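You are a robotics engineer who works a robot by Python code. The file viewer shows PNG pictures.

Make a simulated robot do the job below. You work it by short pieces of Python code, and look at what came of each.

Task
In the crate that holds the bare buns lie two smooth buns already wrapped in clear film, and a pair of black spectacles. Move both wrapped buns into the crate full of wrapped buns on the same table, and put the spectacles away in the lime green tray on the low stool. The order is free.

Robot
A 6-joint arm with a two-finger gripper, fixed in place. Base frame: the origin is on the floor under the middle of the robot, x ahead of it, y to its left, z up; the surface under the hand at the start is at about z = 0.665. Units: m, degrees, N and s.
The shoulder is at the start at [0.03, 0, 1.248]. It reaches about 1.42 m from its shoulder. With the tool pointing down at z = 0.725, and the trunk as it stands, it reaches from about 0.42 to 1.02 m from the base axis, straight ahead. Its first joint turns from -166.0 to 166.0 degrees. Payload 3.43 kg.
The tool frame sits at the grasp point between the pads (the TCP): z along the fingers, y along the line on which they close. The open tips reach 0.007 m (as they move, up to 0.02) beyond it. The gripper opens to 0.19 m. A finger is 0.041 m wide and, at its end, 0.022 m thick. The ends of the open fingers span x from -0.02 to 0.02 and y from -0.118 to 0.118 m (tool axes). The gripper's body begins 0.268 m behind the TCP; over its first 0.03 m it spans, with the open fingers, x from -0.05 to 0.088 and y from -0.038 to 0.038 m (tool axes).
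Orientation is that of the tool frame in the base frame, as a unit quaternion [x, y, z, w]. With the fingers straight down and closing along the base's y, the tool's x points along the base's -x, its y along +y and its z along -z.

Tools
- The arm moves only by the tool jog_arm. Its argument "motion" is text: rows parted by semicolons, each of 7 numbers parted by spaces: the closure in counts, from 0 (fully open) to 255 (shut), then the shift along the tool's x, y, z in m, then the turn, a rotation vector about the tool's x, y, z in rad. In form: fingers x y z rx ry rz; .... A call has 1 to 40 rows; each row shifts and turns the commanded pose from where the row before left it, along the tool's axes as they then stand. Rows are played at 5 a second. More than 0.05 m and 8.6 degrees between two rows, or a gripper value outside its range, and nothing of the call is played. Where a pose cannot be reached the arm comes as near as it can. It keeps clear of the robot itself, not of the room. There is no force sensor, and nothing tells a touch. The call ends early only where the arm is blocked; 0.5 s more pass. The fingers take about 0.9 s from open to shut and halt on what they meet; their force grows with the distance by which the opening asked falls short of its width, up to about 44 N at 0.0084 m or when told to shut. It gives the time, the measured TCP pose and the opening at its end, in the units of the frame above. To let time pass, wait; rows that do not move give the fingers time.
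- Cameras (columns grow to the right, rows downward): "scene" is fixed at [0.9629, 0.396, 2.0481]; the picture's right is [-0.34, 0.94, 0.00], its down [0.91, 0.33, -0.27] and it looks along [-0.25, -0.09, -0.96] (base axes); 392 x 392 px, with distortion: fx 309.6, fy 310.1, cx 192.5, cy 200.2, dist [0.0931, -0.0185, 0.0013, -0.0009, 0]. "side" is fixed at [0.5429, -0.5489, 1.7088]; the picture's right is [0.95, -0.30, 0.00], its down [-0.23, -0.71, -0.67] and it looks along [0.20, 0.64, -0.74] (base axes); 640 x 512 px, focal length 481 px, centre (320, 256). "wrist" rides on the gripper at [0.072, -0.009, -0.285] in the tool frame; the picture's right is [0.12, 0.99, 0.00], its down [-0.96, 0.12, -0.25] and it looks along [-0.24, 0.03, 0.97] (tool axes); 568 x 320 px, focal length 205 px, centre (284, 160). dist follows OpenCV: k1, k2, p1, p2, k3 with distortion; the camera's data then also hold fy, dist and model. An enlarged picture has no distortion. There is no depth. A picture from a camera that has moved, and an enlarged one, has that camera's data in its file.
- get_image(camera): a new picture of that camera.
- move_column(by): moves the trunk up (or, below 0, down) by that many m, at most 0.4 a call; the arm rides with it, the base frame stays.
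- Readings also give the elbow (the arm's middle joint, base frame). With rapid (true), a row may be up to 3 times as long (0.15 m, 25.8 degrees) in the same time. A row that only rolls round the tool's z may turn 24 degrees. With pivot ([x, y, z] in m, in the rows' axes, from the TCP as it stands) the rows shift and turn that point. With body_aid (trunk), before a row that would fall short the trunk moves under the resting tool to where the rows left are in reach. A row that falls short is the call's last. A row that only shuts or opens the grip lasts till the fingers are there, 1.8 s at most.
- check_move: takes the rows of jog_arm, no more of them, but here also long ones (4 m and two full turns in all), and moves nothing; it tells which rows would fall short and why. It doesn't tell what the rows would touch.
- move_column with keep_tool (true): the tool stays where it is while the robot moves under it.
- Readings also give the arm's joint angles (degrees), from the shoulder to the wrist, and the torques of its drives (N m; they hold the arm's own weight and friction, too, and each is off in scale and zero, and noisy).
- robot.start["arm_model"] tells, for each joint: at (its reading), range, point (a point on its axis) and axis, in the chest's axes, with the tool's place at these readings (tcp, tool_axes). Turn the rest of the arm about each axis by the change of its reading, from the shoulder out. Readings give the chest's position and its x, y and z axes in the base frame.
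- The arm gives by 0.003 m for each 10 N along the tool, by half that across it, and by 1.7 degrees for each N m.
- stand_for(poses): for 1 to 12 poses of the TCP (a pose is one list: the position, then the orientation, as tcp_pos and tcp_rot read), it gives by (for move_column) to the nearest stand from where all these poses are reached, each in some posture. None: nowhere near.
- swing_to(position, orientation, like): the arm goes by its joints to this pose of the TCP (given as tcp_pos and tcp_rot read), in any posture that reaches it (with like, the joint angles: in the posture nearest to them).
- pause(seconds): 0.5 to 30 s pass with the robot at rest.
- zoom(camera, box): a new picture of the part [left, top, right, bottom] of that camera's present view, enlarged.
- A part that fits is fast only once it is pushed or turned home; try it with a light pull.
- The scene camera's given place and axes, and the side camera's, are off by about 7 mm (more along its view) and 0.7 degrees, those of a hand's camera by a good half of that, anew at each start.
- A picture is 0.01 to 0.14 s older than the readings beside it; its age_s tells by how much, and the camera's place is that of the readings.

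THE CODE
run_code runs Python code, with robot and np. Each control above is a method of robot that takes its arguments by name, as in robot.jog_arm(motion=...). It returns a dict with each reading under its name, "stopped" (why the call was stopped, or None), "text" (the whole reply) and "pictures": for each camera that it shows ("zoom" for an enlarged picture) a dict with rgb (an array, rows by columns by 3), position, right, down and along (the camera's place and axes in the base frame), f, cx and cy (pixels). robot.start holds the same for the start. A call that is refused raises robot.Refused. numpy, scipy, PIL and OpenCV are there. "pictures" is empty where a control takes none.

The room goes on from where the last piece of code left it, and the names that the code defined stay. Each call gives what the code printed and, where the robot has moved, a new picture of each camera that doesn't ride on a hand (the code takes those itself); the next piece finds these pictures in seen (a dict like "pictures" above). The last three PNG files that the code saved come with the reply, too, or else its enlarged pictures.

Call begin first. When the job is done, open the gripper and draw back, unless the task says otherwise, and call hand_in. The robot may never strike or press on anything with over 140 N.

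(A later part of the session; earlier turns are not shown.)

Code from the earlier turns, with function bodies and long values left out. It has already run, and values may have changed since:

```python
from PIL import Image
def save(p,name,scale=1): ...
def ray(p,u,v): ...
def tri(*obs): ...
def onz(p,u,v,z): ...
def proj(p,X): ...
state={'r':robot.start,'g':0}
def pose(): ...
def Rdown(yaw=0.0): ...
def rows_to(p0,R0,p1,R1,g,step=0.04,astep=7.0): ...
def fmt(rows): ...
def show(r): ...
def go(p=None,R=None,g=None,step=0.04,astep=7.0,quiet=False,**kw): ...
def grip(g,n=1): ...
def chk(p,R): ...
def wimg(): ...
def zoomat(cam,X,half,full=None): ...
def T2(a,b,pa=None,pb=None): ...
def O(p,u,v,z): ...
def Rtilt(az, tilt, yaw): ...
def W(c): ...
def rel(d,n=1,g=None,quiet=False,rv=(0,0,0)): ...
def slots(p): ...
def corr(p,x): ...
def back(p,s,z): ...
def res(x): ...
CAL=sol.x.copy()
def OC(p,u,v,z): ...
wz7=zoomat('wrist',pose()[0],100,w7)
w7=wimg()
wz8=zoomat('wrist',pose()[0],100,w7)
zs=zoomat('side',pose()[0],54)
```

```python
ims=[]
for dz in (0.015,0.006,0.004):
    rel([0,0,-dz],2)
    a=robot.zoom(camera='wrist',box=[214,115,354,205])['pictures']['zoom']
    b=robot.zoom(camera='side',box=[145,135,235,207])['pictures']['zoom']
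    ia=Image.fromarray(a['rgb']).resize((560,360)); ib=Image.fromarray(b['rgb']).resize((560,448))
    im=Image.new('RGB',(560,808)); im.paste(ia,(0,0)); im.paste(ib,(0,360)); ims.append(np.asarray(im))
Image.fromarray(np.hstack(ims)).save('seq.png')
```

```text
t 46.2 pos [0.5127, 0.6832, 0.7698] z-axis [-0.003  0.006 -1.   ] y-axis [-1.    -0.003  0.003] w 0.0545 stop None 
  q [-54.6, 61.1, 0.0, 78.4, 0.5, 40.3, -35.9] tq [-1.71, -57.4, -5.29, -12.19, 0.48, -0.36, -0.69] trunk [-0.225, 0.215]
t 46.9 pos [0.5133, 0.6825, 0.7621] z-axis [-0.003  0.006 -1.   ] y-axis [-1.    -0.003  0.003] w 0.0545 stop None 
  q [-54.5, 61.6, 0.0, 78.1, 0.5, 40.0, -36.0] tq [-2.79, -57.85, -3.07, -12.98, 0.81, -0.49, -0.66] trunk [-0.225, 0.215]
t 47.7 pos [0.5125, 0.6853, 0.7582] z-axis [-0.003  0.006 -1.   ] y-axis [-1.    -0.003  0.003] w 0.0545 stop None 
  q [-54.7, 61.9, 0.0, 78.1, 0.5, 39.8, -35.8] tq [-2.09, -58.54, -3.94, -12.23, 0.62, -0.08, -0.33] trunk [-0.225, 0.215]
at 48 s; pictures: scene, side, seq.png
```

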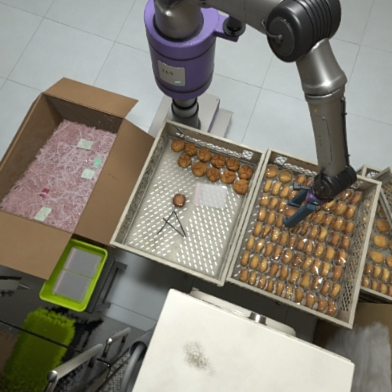

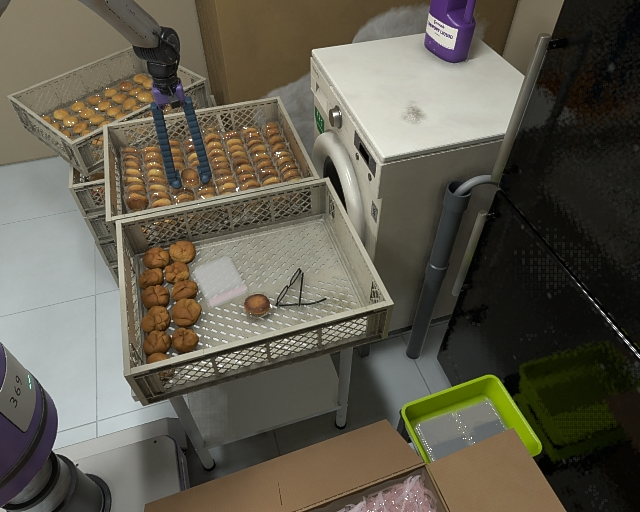

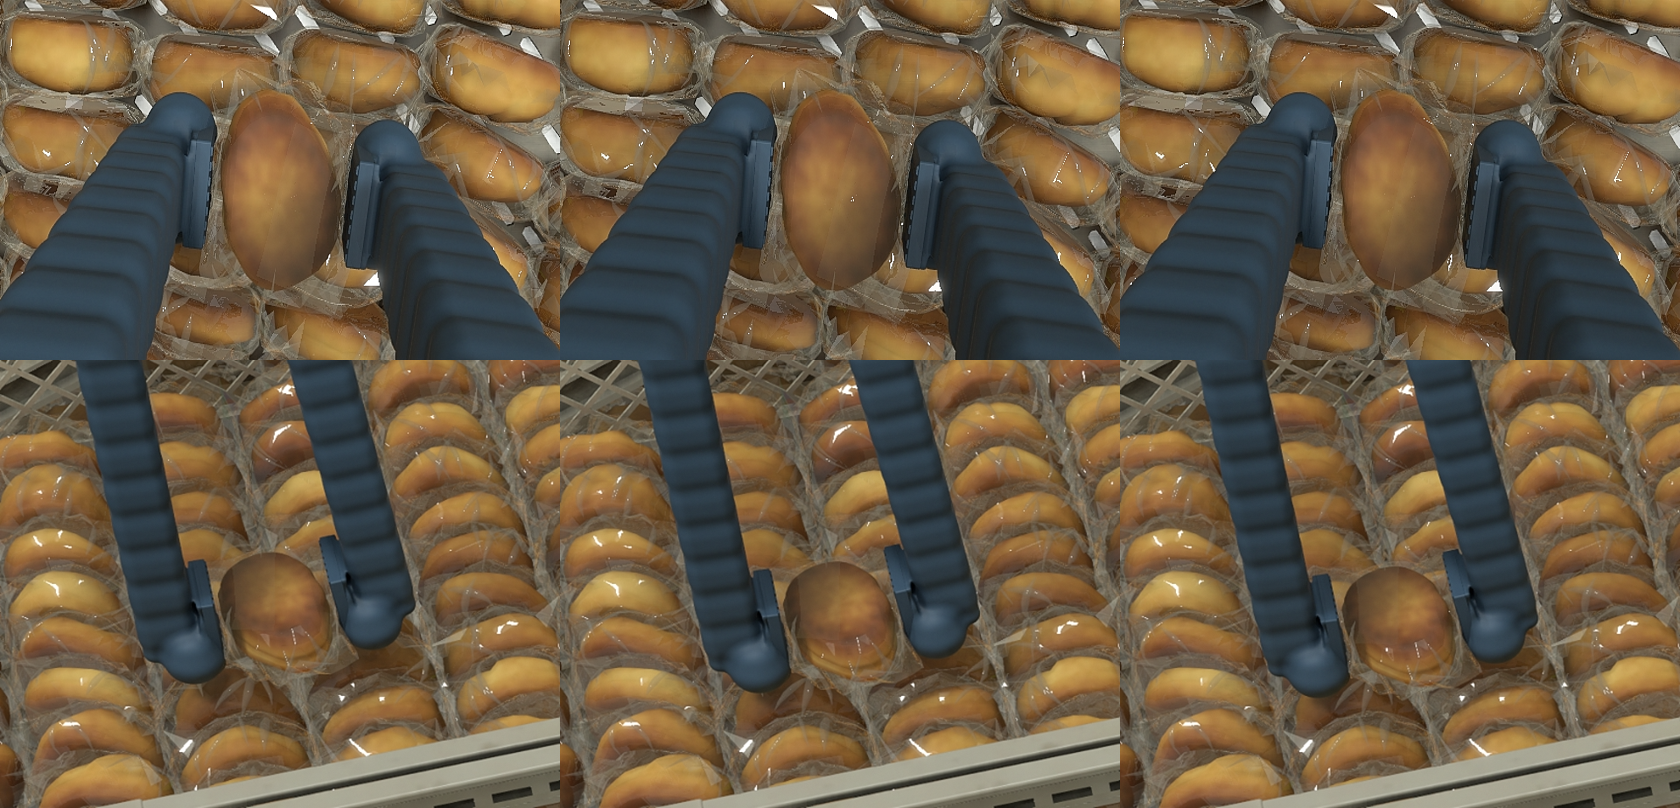

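```python
rel([0,0,-0.003],1)
r=robot.jog_arm(motion=fmt([[c,0,0,0,0,0,0] for c in (175,168,161,154,147,138,128,120)])); state['r']=r; state['g']=120; show(r)
a=zoomat('wrist',pose()[0],100); save(a,'wz.png',1)
rel([0,0,0.08],5)
a=zoomat('wrist',[0.513,0.683,0.75],100); save(a,'wz2.png',2)
b=robot.zoom(camera='side',box=[145,135,235,207])['pictures']['zoom']; save(b,'zs.png')
```

```text
t 48.2 pos [0.5134, 0.6831, 0.7555] z-axis [-0.001  0.007 -1.   ] y-axis [-1.    -0.003  0.001] w 0.0545 stop None 
  q [-54.6, 62.1, 0.0, 78.1, 0.5, 39.6, -36.0] tq [-2.26, -58.14, -4.4, -11.3, 0.41, -0.18, -0.64] trunk [-0.225, 0.215]
t 51.6 pos [0.5143, 0.6839, 0.756] z-axis [-0.     0.008 -1.   ] y-axis [-1.    -0.003 -0.   ] w 0.1004 stop None 
  q [-54.6, 62.1, 0.0, 78.3, 0.4, 39.3, -35.8] tq [-2.64, -58.13, -3.1, -10.48, 0.64, -0.5, -0.53] trunk [-0.225, 0.215]
t 53.0 pos [0.5142, 0.6837, 0.8361] z-axis [ 0.001  0.01  -1.   ] y-axis [-1.    -0.003 -0.001] w 0.1004 stop None 
  q [-54.7, 56.2, 0.0, 79.1, 0.4, 44.1, -35.7] tq [-0.75, -54.01, -3.2, -12.33, 0.47, -0.32, -0.49] trunk [-0.225, 0.215]
at 53 s; pictures: scene, side, wz.png, wz2.png, zs.png
```

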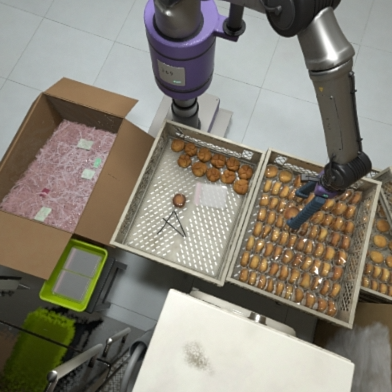

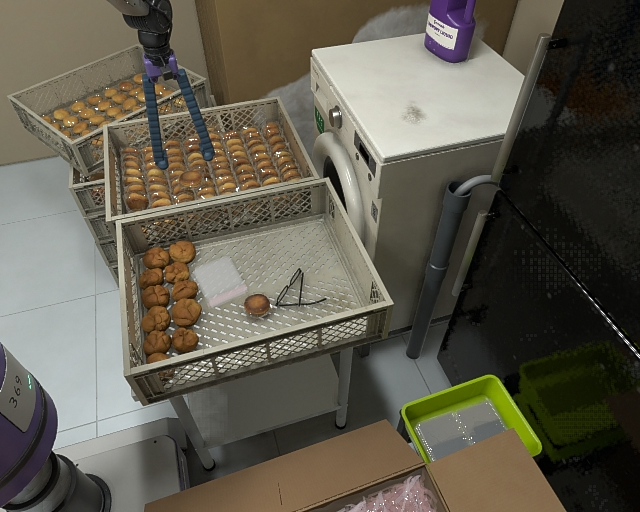

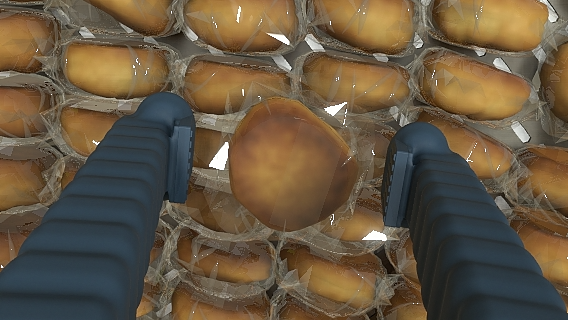

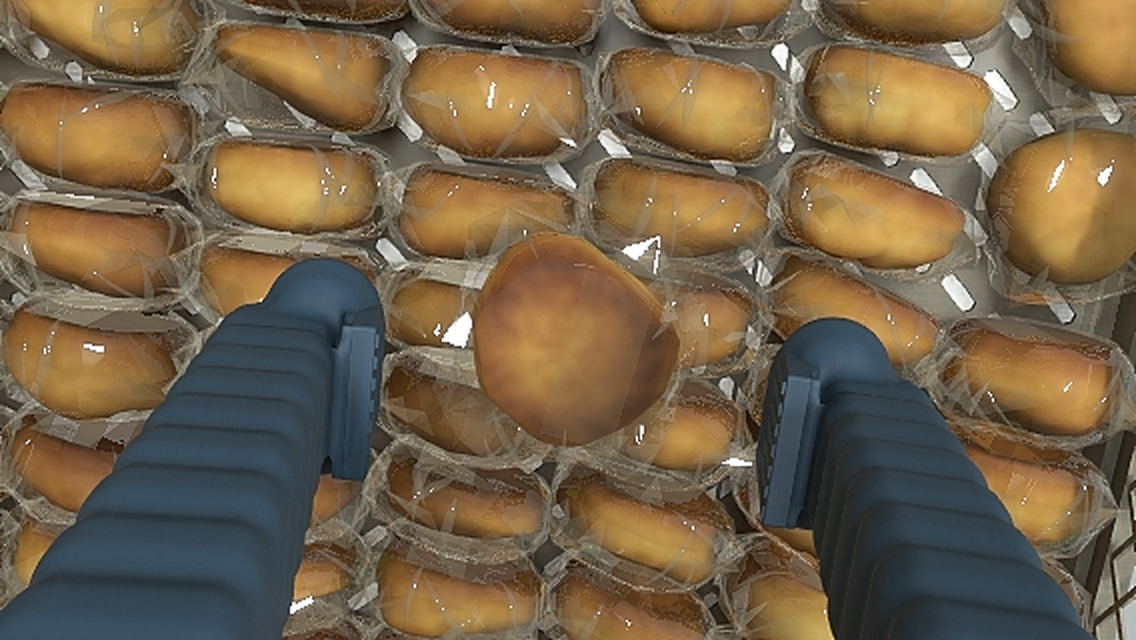

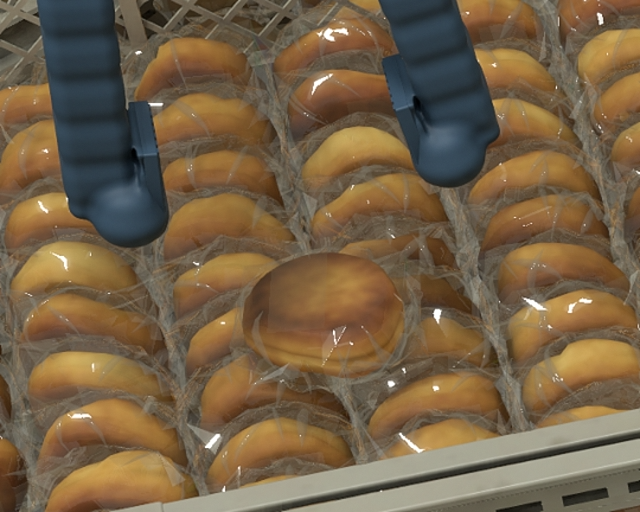

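```python
go([0.52,0.66,0.90],Rdown(90),step=0.04)
go([0.609,0.203,0.90],Rdown(-15),g=128,astep=8)
go([0.609,0.203,0.75],Rdown(-15),step=0.03)
w7=wimg(); wz7=zoomat('wrist',[0.609,0.203,0.70],100,w7); save(wz7,'wz.png',2)
print(proj(corr(wz7,CAL),[0.609,0.203,0.683])*2)
```

```text
t 53.8 pos [0.5149, 0.6617, 0.9015] z-axis [-0.003  0.003 -1.   ] y-axis [-1.    -0.001  0.003] w 0.1004 stop None 
  q [-53.6, 50.7, 0.0, 81.3, 0.3, 47.8, -36.7] tq [-2.59, -55.45, -3.46, -12.13, 0.55, -0.35, -0.43] trunk [-0.225, 0.215]
t 57.0 pos [0.6124, 0.2026, 0.9032] z-axis [-0.006  0.003 -1.   ] y-axis [0.262 0.965 0.001] w 0.0944 stop None 
  q [-19.0, 36.5, 0.0, 115.5, 0.4, 28.1, 33.8] tq [-1.65, -43.28, -4.45, -10.16, 0.65, -0.1, -0.99] trunk [-0.225, 0.215]
t 58.7 pos [0.6086, 0.2007, 0.7503] z-axis [ 0.007 -0.011 -1.   ] y-axis [ 0.258  0.966 -0.009] w 0.0944 stop None 
  q [-19.5, 50.5, 0.0, 116.1, -3.1, 13.2, 37.7] tq [-1.93, -46.95, -4.28, -6.56, 0.25, -0.53, -0.47] trunk [-0.225, 0.215]
[573.935944   319.28843693]
at 59 s; pictures: scene, side, wz.png
```

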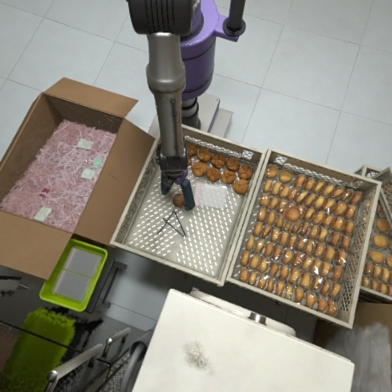

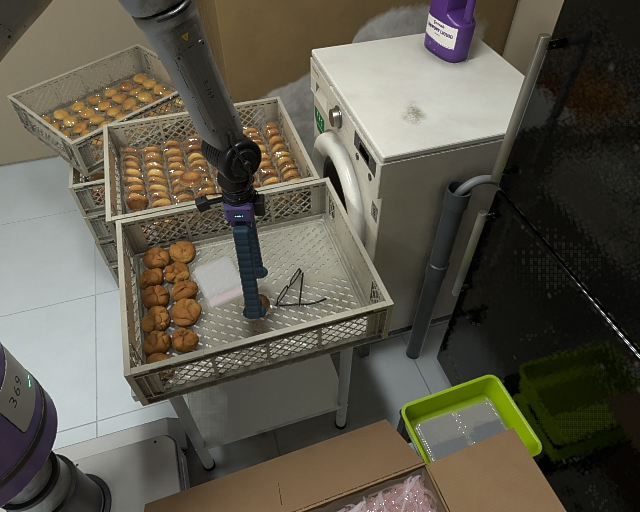

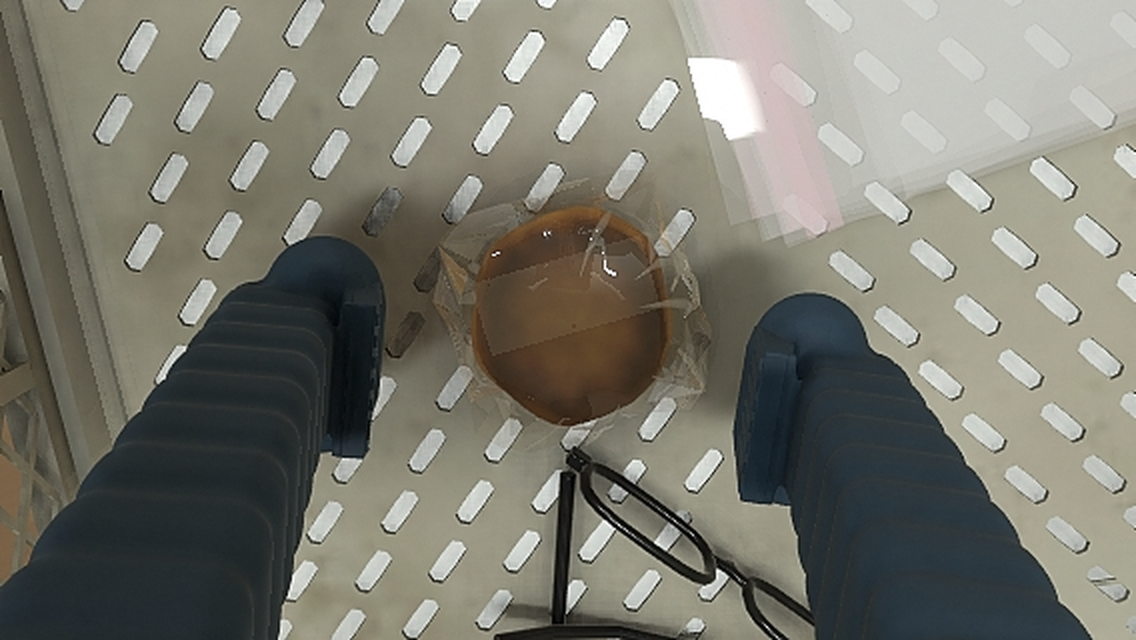

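```python
print(OC(wz7,573,316,0.683), 'bag corner',OC(wz7,790,247,0.667),OC(wz7,732,225,0.667))
p,_=pose()
rel([0.0,0.002,0.70-p[2]],4)
p,_=pose()
rel([0.6085-p[0],0.203-p[1],0.688-p[2]],2)
w7=wimg(); wz7=zoomat('wrist',pose()[0],100,w7); save(wz7,'wz.png',2)
print(proj(corr(wz7,CAL),pose()[0])*2)
```

```text
[0.6079 0.2029 0.683 ] bag corner [0.5994 0.2742 0.667 ] [0.5896 0.2567 0.667 ]
t 59.9 pos [0.6087, 0.2019, 0.6996] z-axis [ 0.005 -0.011 -1.   ] y-axis [ 0.258  0.966 -0.009] w 0.0944 stop None 
  q [-19.8, 55.5, 0.0, 115.0, -4.1, 9.5, 38.9] tq [-2.66, -48.41, -4.39, -7.31, 0.4, -0.22, -0.74] trunk [-0.225, 0.215]
t 60.6 pos [0.6101, 0.2025, 0.6882] z-axis [ 0.005 -0.011 -1.   ] y-axis [ 0.258  0.966 -0.009] w 0.0944 stop None 
  q [-19.7, 56.7, 0.0, 114.4, -4.4, 8.8, 39.1] tq [-0.87, -48.69, -4.53, -6.41, 0.37, -0.14, -0.48] trunk [-0.225, 0.215]
[571.5433129  332.22081272]
at 61 s; pictures: scene, side, wz.png
```

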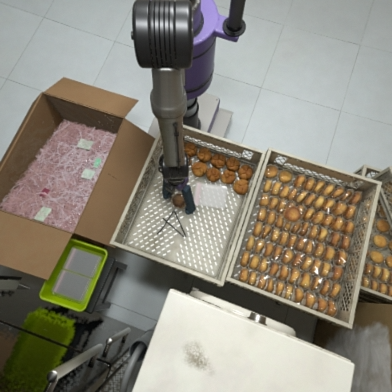

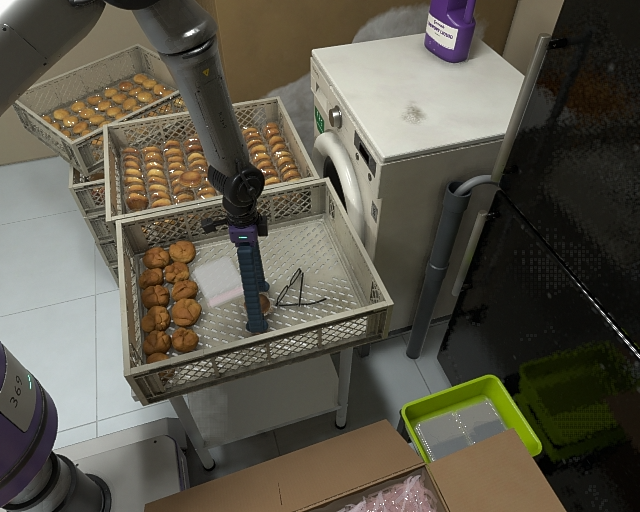

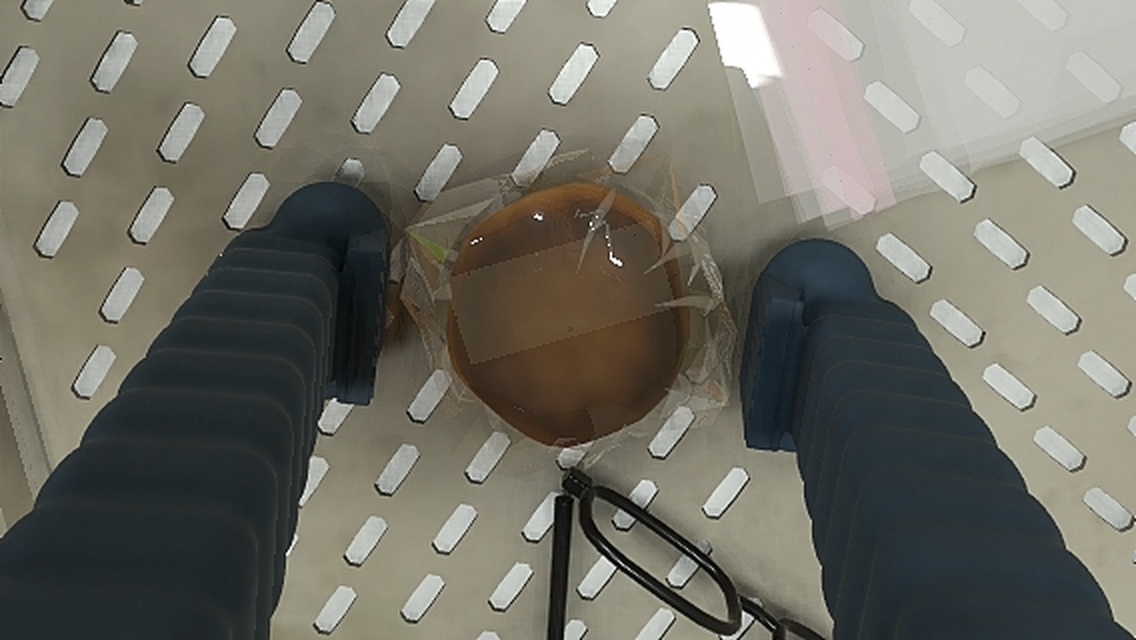

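```python
r=robot.jog_arm(motion=fmt([[c,0,0,0,0,0,0] for c in (145,158,168,176,182,188,188)])); state['r']=r; state['g']=188; show(r)
w7=wimg(); wz7=zoomat('wrist',pose()[0],100,w7); save(wz7,'wz.png',1)
rel([-0.003,0,0.025],4)
w7=wimg(); wz8=zoomat('wrist',pose()[0],100,w7); save(wz8,'wz2.png',1)
```

```text
t 63.8 pos [0.6072, 0.202, 0.6888] z-axis [ 0.007 -0.007 -1.   ] y-axis [ 0.262  0.965 -0.005] w 0.0501 stop None 
  q [-19.6, 56.7, 0.0, 114.6, -3.5, 8.4, 38.3] tq [-3.08, -47.51, -2.36, -6.37, 0.43, -0.39, -0.52] trunk [-0.225, 0.215]
t 65.0 pos [0.6043, 0.2028, 0.7109] z-axis [ 0.007 -0.007 -1.   ] y-axis [ 0.26   0.966 -0.005] w 0.0501 stop None 
  q [-19.8, 54.2, 0.0, 115.9, -3.3, 9.6, 38.2] tq [-1.02, -46.91, -3.38, -5.5, 0.58, -0.17, -0.59] trunk [-0.225, 0.215]
at 65 s; pictures: scene, side, wz.png, wz2.png
```

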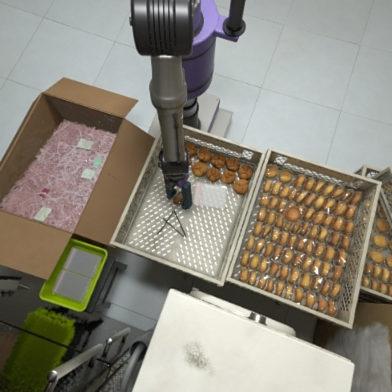

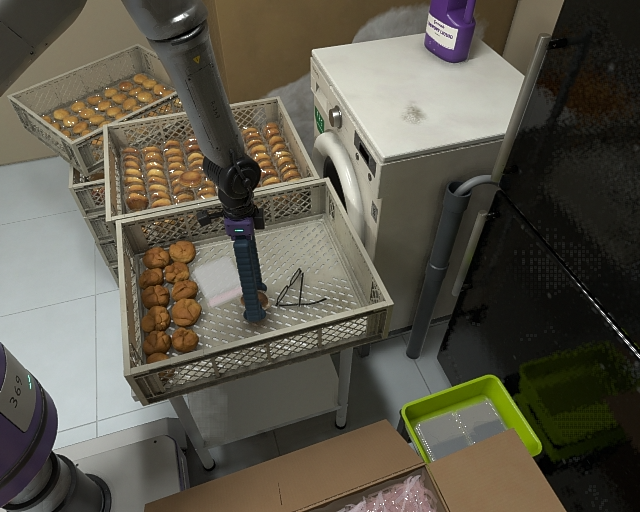

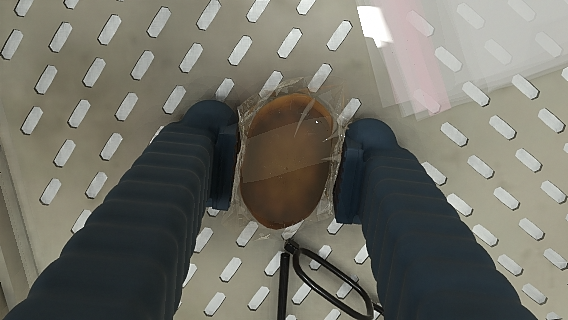

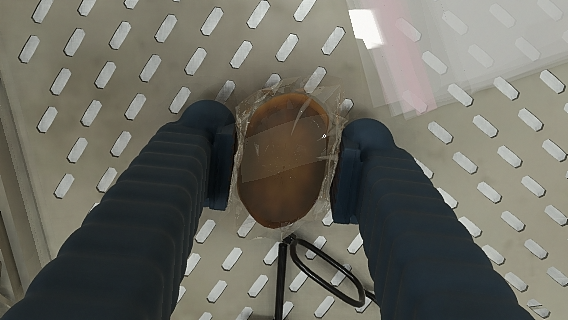

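```python
go([0.60,0.203,0.89],Rdown(-15),step=0.02)
w7=wimg(); wz7=zoomat('wrist',pose()[0],100,w7); save(wz7,'wz.png',1)
go([0.513,0.785,0.89],Rdown(90),step=0.03,astep=5)
go([0.513,0.785,0.785],Rdown(90),step=0.02)
w7=wimg(); wz8=zoomat('wrist',pose()[0],100,w7); save(wz8,'wz2.png',2)
zs=zoomat('side',pose()[0],54); save(zs,'zs.png',1)
```

```text
t 67.3 pos [0.6017, 0.2006, 0.8937] z-axis [-0.009 -0.007 -1.   ] y-axis [ 0.258  0.966 -0.009] w 0.0501 stop None 
  q [-19.6, 37.0, 0.0, 116.8, -0.5, 26.6, 34.9] tq [-3.18, -41.34, -3.83, -9.41, 0.74, -0.4, -0.73] trunk [-0.225, 0.215]
t 72.1 pos [0.5137, 0.7872, 0.8904] z-axis [ 0.013  0.004 -1.   ] y-axis [-1.     0.    -0.013] w 0.0501 stop None 
  q [-58.6, 61.8, 0.0, 57.5, -0.5, 60.3, -31.2] tq [-2.79, -58.31, -4.26, -15.52, 0.15, 0.17, -0.57] trunk [-0.225, 0.215]
t 74.0 pos [0.5127, 0.7847, 0.7835] z-axis [-0.001  0.001 -1.   ] y-axis [-1.     0.001  0.001] w 0.0501 stop None 
  q [-58.4, 68.4, 0.0, 57.6, 0.1, 54.0, -31.6] tq [-1.55, -60.4, -2.58, -13.7, 0.66, -0.04, -0.69] trunk [-0.225, 0.215]
at 74 s; pictures: scene, side, wz.png, wz2.png, zs.png
```

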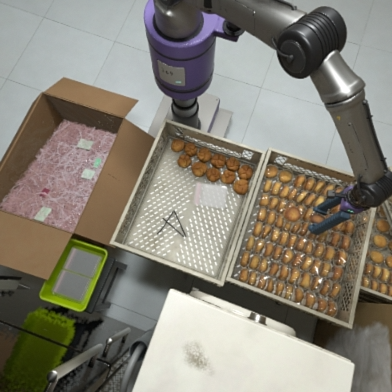

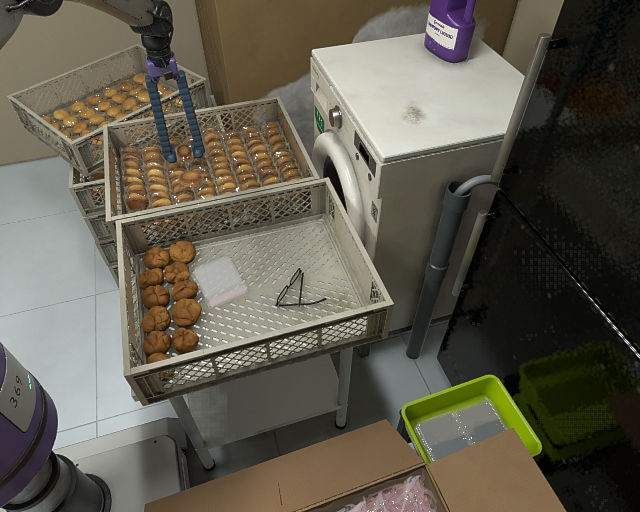

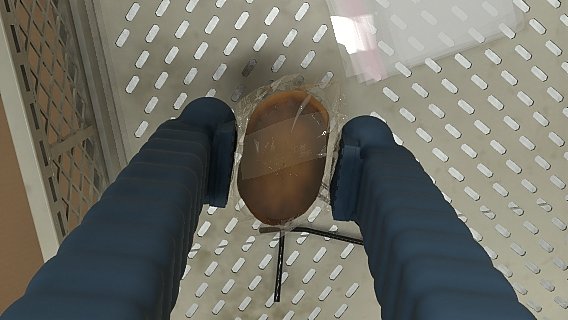

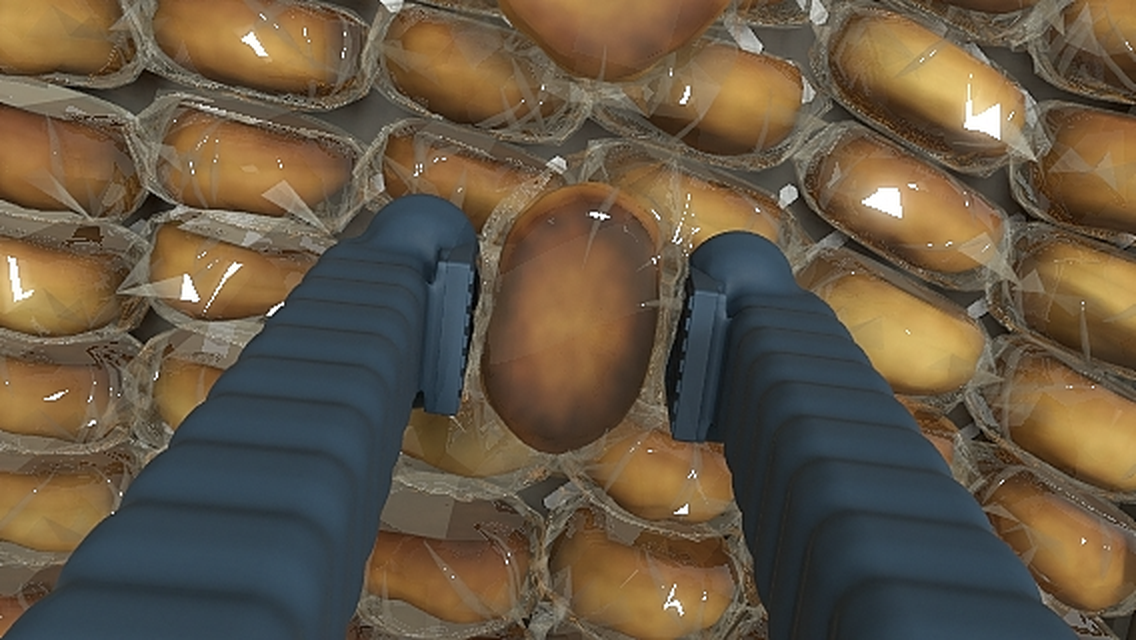

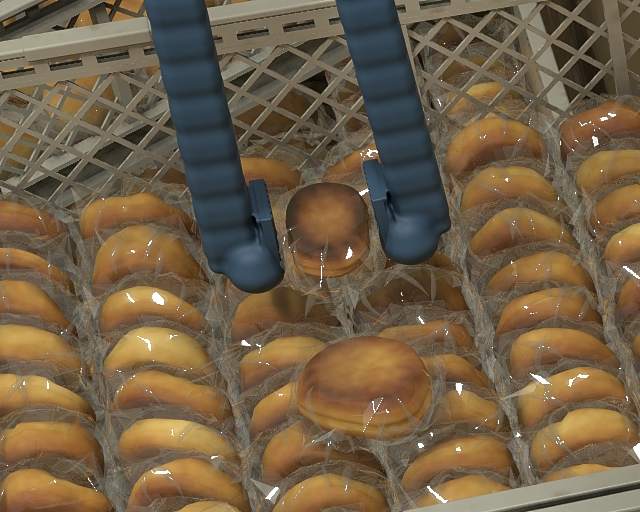

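```python
p,_=pose(); rel([0,0,0.7575-p[2]],5)
r=robot.jog_arm(motion=fmt([[c,0,0,0,0,0,0] for c in (181,174,167,160,153,146,138,128)])); state['r']=r; state['g']=128; show(r)
rel([0,0,0.08],5)
a=zoomat('wrist',[0.513,0.75,0.75],120); save(a,'wz2.png',2)
b=robot.zoom(camera='side',box=[135,120,245,208])['pictures']['zoom']; save(b,'zs.png')
```

```text
t 75.5 pos [0.5106, 0.7832, 0.7581] z-axis [-0.001  0.001 -1.   ] y-axis [-1.     0.001  0.001] w 0.0501 stop None 
  q [-58.4, 70.1, 0.0, 57.4, 0.1, 52.5, -31.6] tq [-2.62, -61.46, -3.01, -13.96, 0.6, -0.17, -0.5] trunk [-0.225, 0.215]
t 77.6 pos [0.5108, 0.783, 0.7577] z-axis [-0.006  0.    -1.   ] y-axis [-1.     0.     0.006] w 0.0948 stop None 
  q [-58.3, 70.2, 0.0, 56.9, 0.3, 53.0, -31.9] tq [-1.16, -60.18, -3.19, -14.25, 0.49, -0.07, -0.82] trunk [-0.225, 0.215]
t 79.1 pos [0.51, 0.7865, 0.8353] z-axis [-0.006  0.003 -1.   ] y-axis [-1.    -0.     0.006] w 0.0948 stop None 
  q [-58.5, 65.0, 0.0, 57.8, 0.3, 57.3, -31.7] tq [-1.67, -60.48, -5.2, -14.03, 0.4, -0.31, -0.47] trunk [-0.225, 0.215]
at 79 s; pictures: scene, side, wz2.png, zs.png
```

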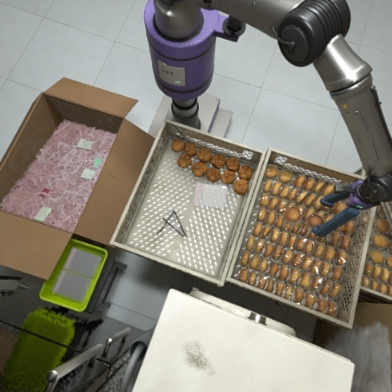

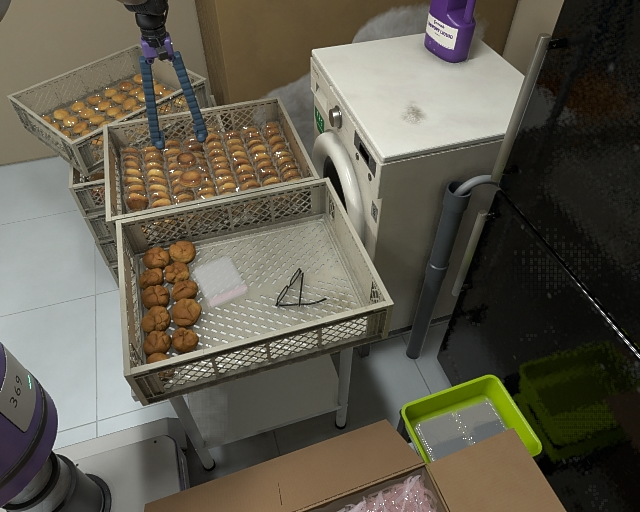

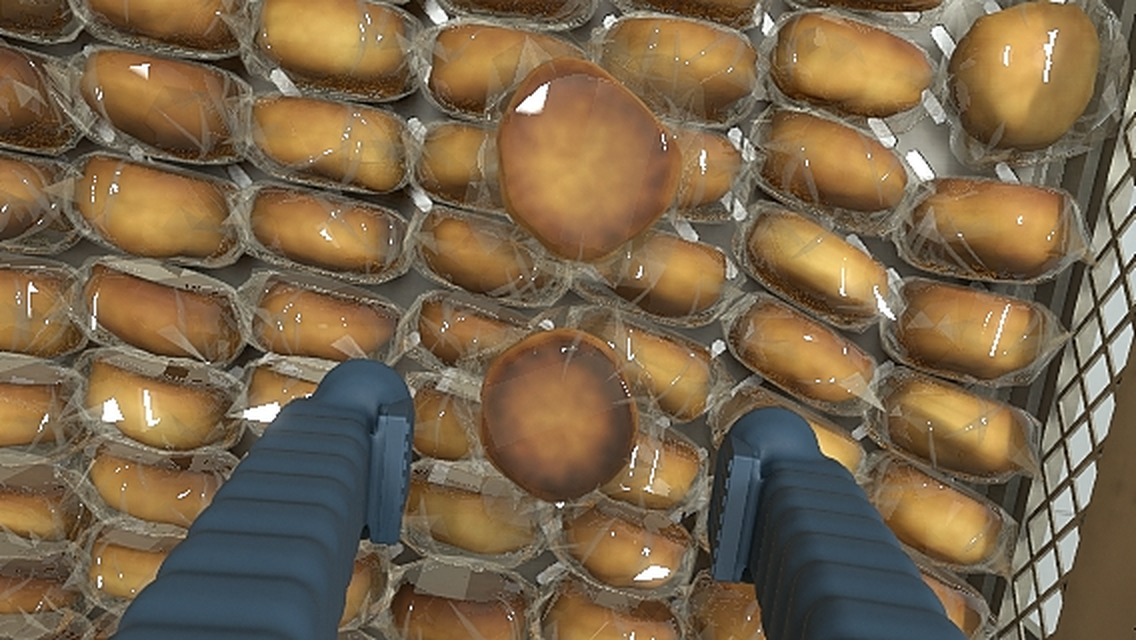

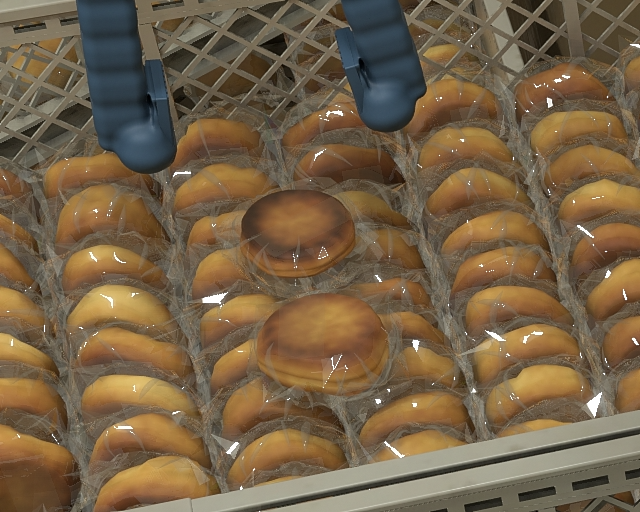

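```python
go([0.52,0.72,0.93],Rdown(90))
go([0.68,0.20,0.95],Rdown(0),astep=7)
go([0.95,-0.15,0.93],Rtilt(-9,20,-9))
t1=wimg(); tz1=zoomat('wrist',[1.08,-0.17,0.42],90,t1); save(t1,'w.png',2); save(tz1,'tz1.png',2)
```

```text
t 80.1 pos [0.5221, 0.7209, 0.9343] z-axis [ 0.001  0.001 -1.   ] y-axis [-1.     0.    -0.001] w 0.0948 stop None 
  q [-55.6, 53.6, 0.0, 69.7, 0.0, 56.5, -34.4] tq [-0.88, -58.01, -4.12, -12.74, 0.45, -0.62, -0.71] trunk [-0.225, 0.215]
t 83.4 pos [0.6821, 0.1979, 0.9491] z-axis [-0.002 -0.004 -1.   ] y-axis [-0.002  1.    -0.004] w 0.0948 stop None 
  q [-16.9, 37.2, 0.0, 104.6, -0.2, 38.3, 16.8] tq [-0.85, -44.35, -4.31, -11.76, 0.85, -0.31, -0.84] trunk [-0.225, 0.215]
t 86.0 pos [0.9421, -0.1499, 0.9311] z-axis [ 0.334 -0.046 -0.941] y-axis [0.157 0.988 0.007] w 0.0948 stop None 
  q [9.6, 47.6, 0.0, 87.7, 1.4, 25.0, -1.7] tq [-1.48, -52.08, -2.5, -14.27, 0.73, -0.42, -0.78] trunk [-0.225, 0.215]
at 86 s; pictures: scene, side, w.png, tz1.png
```

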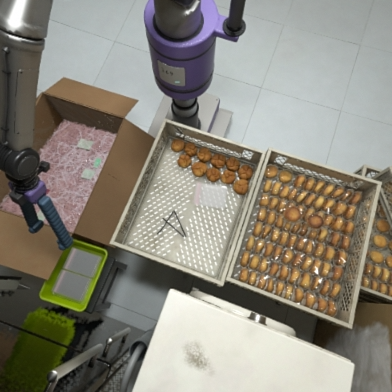

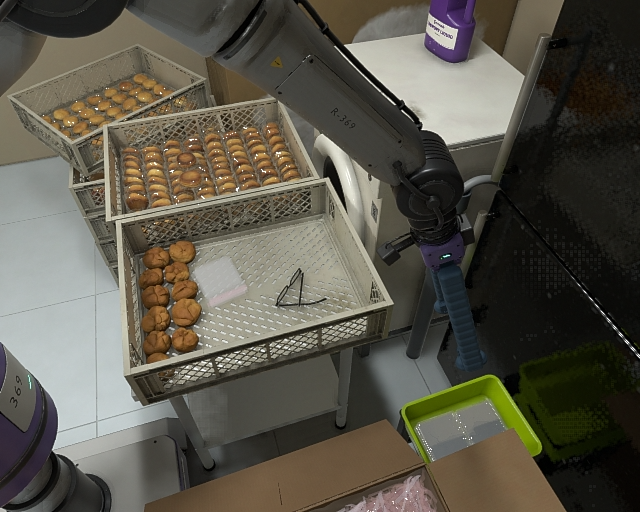

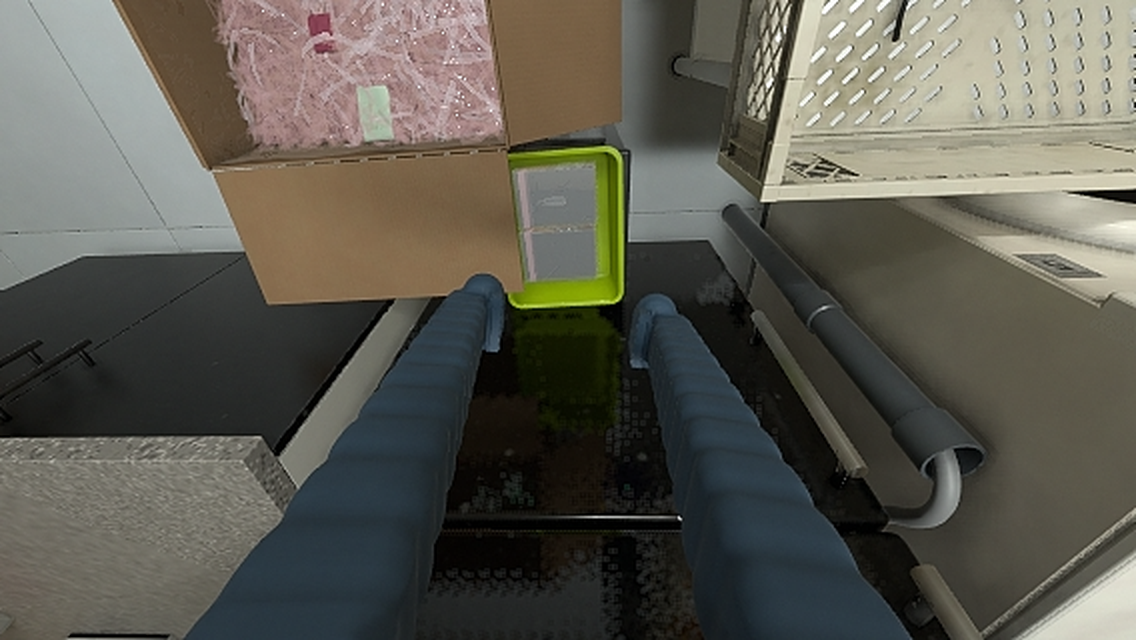

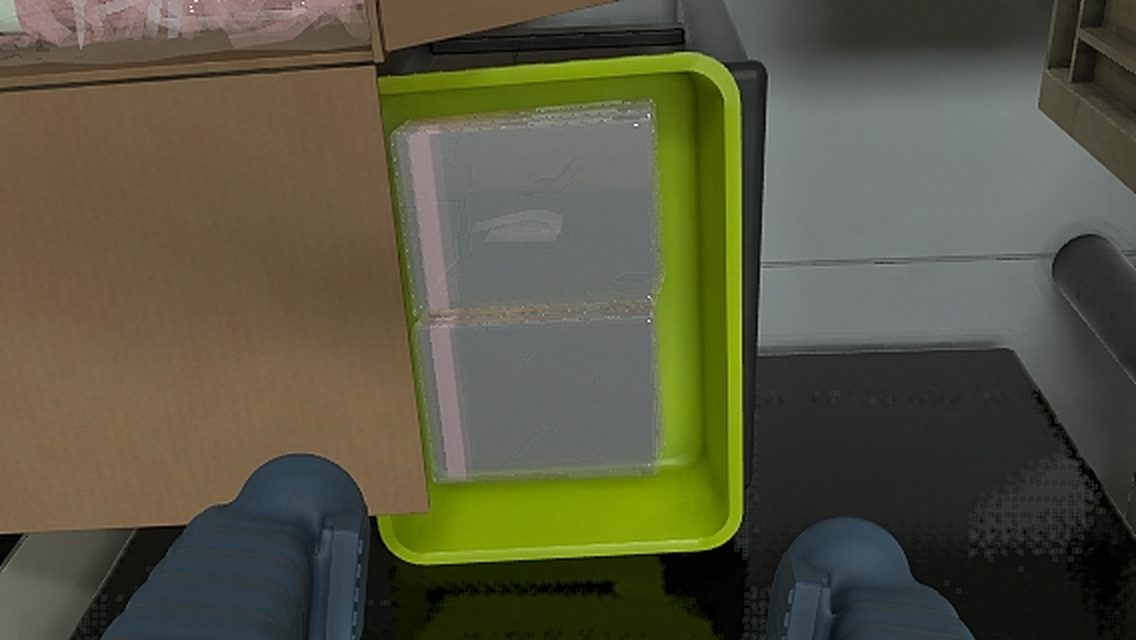

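```python
r=robot.move_column(by=-0.2); state['r']=r; show(r)
t2=wimg(); tz2=zoomat('wrist',[1.08,-0.17,0.42],110,t2); save(tz2,'tz2.png',2)
go([1.05,-0.135,0.66],Rtilt(-9,20,-9),step=0.03)
t3=wimg(); tz3=zoomat('wrist',[1.08,-0.17,0.42],130,t3); save(tz3,'tz3.png',2)
chk([1.05,-0.12,0.42],Rtilt(-7,20,-7))
chk([1.07,-0.12,0.42],Rtilt(-7,20,-7))
chk([1.07,-0.12,0.42],Rtilt(-7,25,-7))
```

```text
t 89.0 pos [0.9423, -0.1495, 0.7307] z-axis [ 0.338 -0.052 -0.94 ] y-axis [0.158 0.988 0.001] w 0.0948 stop None 
  q [9.4, 47.7, 0.0, 88.2, 0.7, 24.1, -0.9] tq [-2.22, -52.88, -3.85, -12.46, 0.43, -1.05, -0.61] trunk [-0.025, 0.415]
t 90.5 pos [1.0506, -0.1364, 0.6604] z-axis [ 0.332 -0.056 -0.942] y-axis [ 0.156  0.988 -0.003] w 0.0948 stop None 
  q [7.3, 61.6, 0.0, 66.5, -1.4, 32.3, 2.7] tq [-1.7, -57.66, -5.05, -15.98, 0.49, -0.44, -0.58] trunk [-0.025, 0.415]
every row is in reach
every row is in reach
every row is in reach
at 90 s; pictures: scene, side, tz2.png, tz3.png
```

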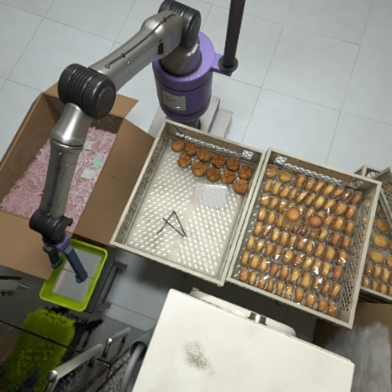

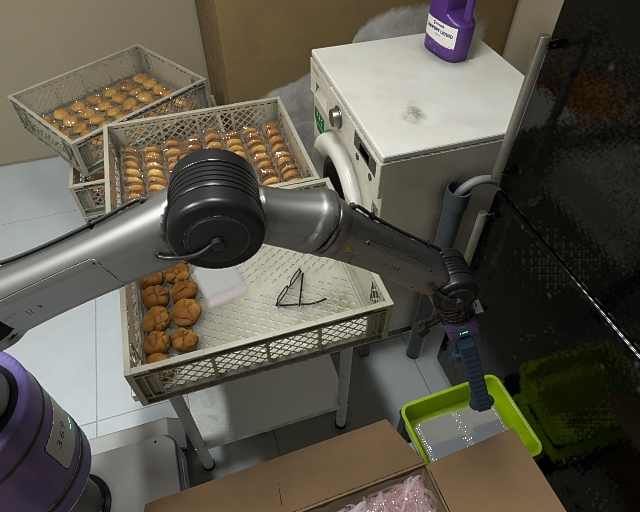

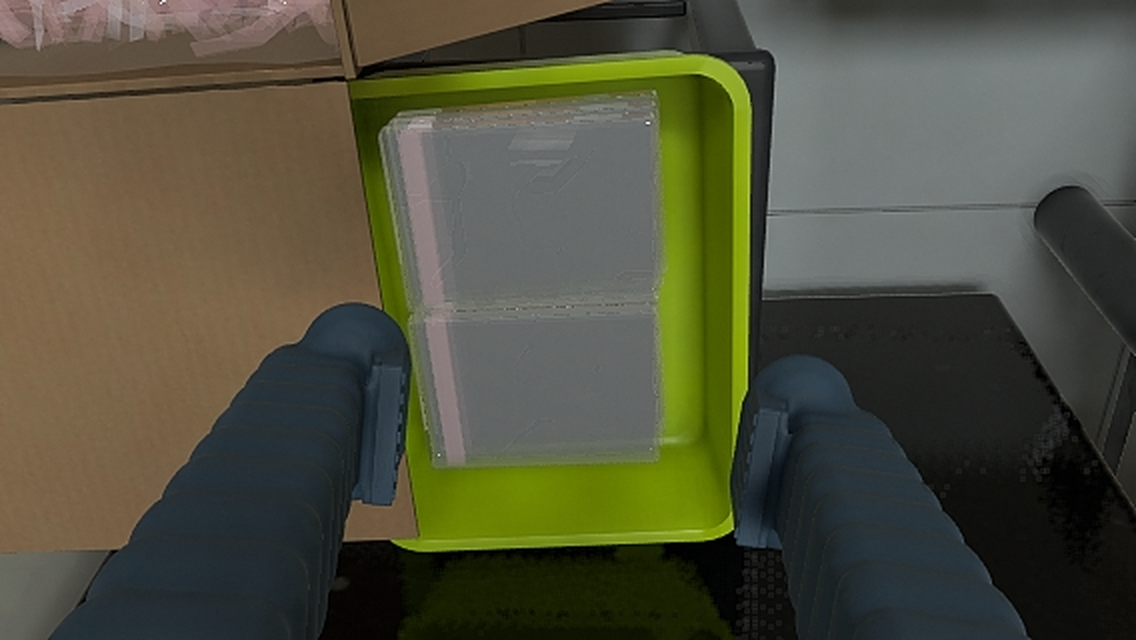

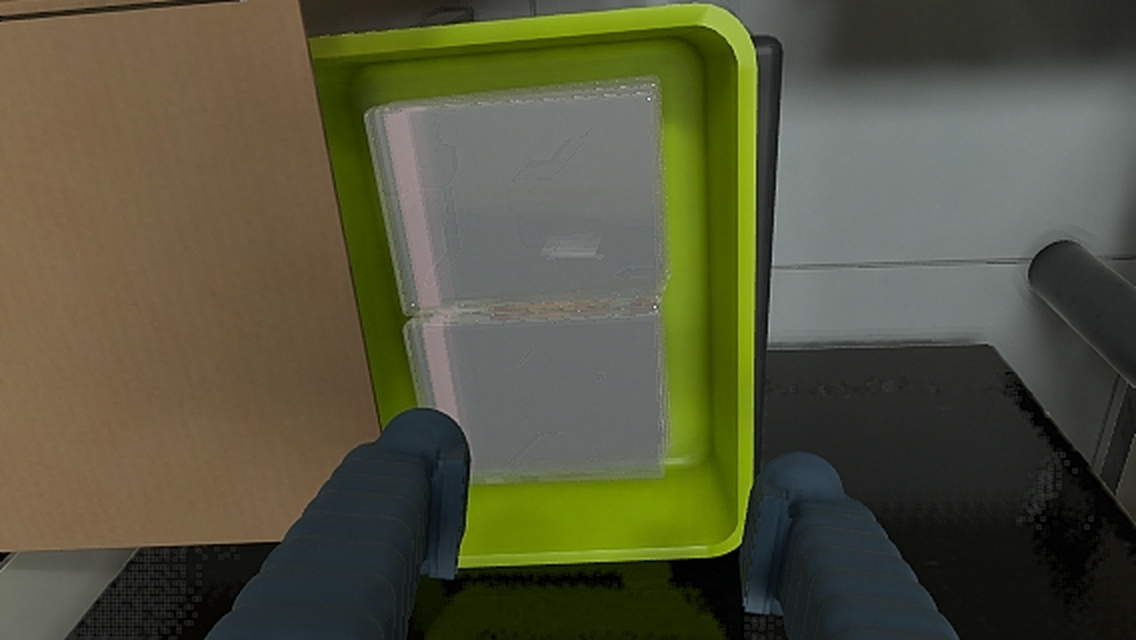

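```python
c1,c2,c3=[corr(p,CAL) for p in (tz1,tz2,tz3)]
def T3(a,b,c):
    obs=[(p,q[0]/2,q[1]/2) for p,q in zip((c1,c2,c3),(a,b,c)) if q is not None]; return tri(*obs)
print('bag glint',T3((649,122),(648,122),(650,99)))
print('bag mark',T3((598,375),(598,368),(601,377)))
print('bag mark2',T3((527,358),(525,353),(526,357)))
print('bag mark3',T3((582,160),(580,160),(587,136)))
print('bag mark4',T3((617,279),(618,275),(618,274)))
print('bag far corner',T3((657,474),(659,460),(664,477)))
print('rim near corner',T3((728,66),(737,70),(740,20)))
print('rim far corner',T3((733,540),(None),(738,549)))
print('flap corner',T3((429,512),(419,537),None))
print('box corner',T3((376,65),(347,80),None))
for n,q,z in [('bag near -y',(366,112),0.40),('bag near +y',(660,80),0.40),('bag far +y',(664,477),0.40),('rim in +y',(738,300),0.445),('flap',(300,0),0.52),('flap',(378,420),0.54)]:
    print(n,OC(tz3,*q,z))
print('bag far -y',OC(tz2,433,466,0.40),'rim far -y',OC(tz1,385,555,0.445))
```

```text
bag glint (array([ 0.9643, -0.1216,  0.3996]), [0.0017, 0.0011, 0.0006])
bag mark (array([ 1.1191, -0.1555,  0.4026]), [0.0007, 0.0004, 0.0006])
bag mark2 (array([ 1.1011, -0.1994,  0.412 ]), [0.0005, 0.0005, 0.0003])
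bag mark3 (array([ 0.9798, -0.1582,  0.4119]), [0.0011, 0.0022, 0.0032])
bag mark4 (array([ 1.0561, -0.1418,  0.4005]), [0.0009, 0.0003, 0.001])
bag far corner (array([ 1.1938, -0.118 ,  0.3996]), [0.0004, 0.0003, 0.0007])
rim near corner (array([ 0.9272, -0.0793,  0.4387]), [0.0011, 0.0, 0.0011])
rim far corner (array([ 1.2145, -0.072 ,  0.4536]), [0.0017, 0.0017])
flap corner (array([ 1.1359, -0.2493,  0.5439]), [0.0002, 0.0002])
box corner (array([ 0.9032, -0.2535,  0.5163]), [0.0009, 0.0009])
bag near -y [ 0.9643 -0.2719  0.4   ]
bag near +y [ 0.9558 -0.1169  0.4   ]
bag far +y [ 1.1942 -0.1184  0.4   ]
rim in +y [ 1.0574 -0.0778  0.445 ]
flap [ 0.9051 -0.2529  0.52  ]
flap [ 1.0736 -0.2507  0.54  ]
bag far -y [ 1.1944 -0.2704  0.4   ] rim far -y [ 1.2242 -0.3001  0.445 ]
at 90 s; pictures: none, as the robot has not moved
```

```python
print('check',end=' '); chk([1.045,-0.14,0.42],Rtilt(0,18,0))
go([0.95,-0.14,0.92],Rtilt(-5,18,-5))
RG=Rtilt(44.4,18,44.4)
chk([0.69,0.23,0.90],RG)
go([0.69,0.23,0.90],RG,g=128)
go([0.68,0.22,0.78],RG,step=0.025)
s1=wimg(); sz1=zoomat('wrist',[0.71,0.225,0.68],85,s1); save(sz1,'wz.png',2)
zs=zoomat('side',[0.71,0.225,0.70],54); save(zs,'zs.png',2)
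```

```text
check every row is in reach
t 92.4 pos [0.9479, -0.1389, 0.9203] z-axis [ 0.315 -0.024 -0.949] y-axis [0.086 0.996 0.004] w 0.0948 stop None 
  q [9.3, 38.6, 0.0, 77.9, 2.1, 45.1, -5.5] tq [-0.33, -48.27, -2.4, -15.02, 0.28, -0.96, -0.54] trunk [-0.025, 0.415]
every row is in reach
t 95.4 pos [0.6894, 0.2311, 0.8976] z-axis [ 0.22   0.213 -0.952] y-axis [-0.699  0.715 -0.001] w 0.0948 stop None 
  q [-14.1, 21.2, 0.0, 113.6, 17.6, 30.7, -44.2] tq [-2.2, -33.8, -3.59, -13.19, 0.44, -0.69, -0.29] trunk [-0.025, 0.415]
t 96.9 pos [0.6819, 0.2168, 0.779] z-axis [ 0.218  0.219 -0.951] y-axis [-0.698  0.716  0.004] w 0.0948 stop None 
  q [-12.7, 29.4, 0.0, 120.5, 33.4, 17.4, -62.5] tq [-2.5, -37.39, -3.05, -10.94, 0.57, -0.5, -0.56] trunk [-0.025, 0.415]
at 97 s; pictures: scene, side, wz.png, zs.png
```

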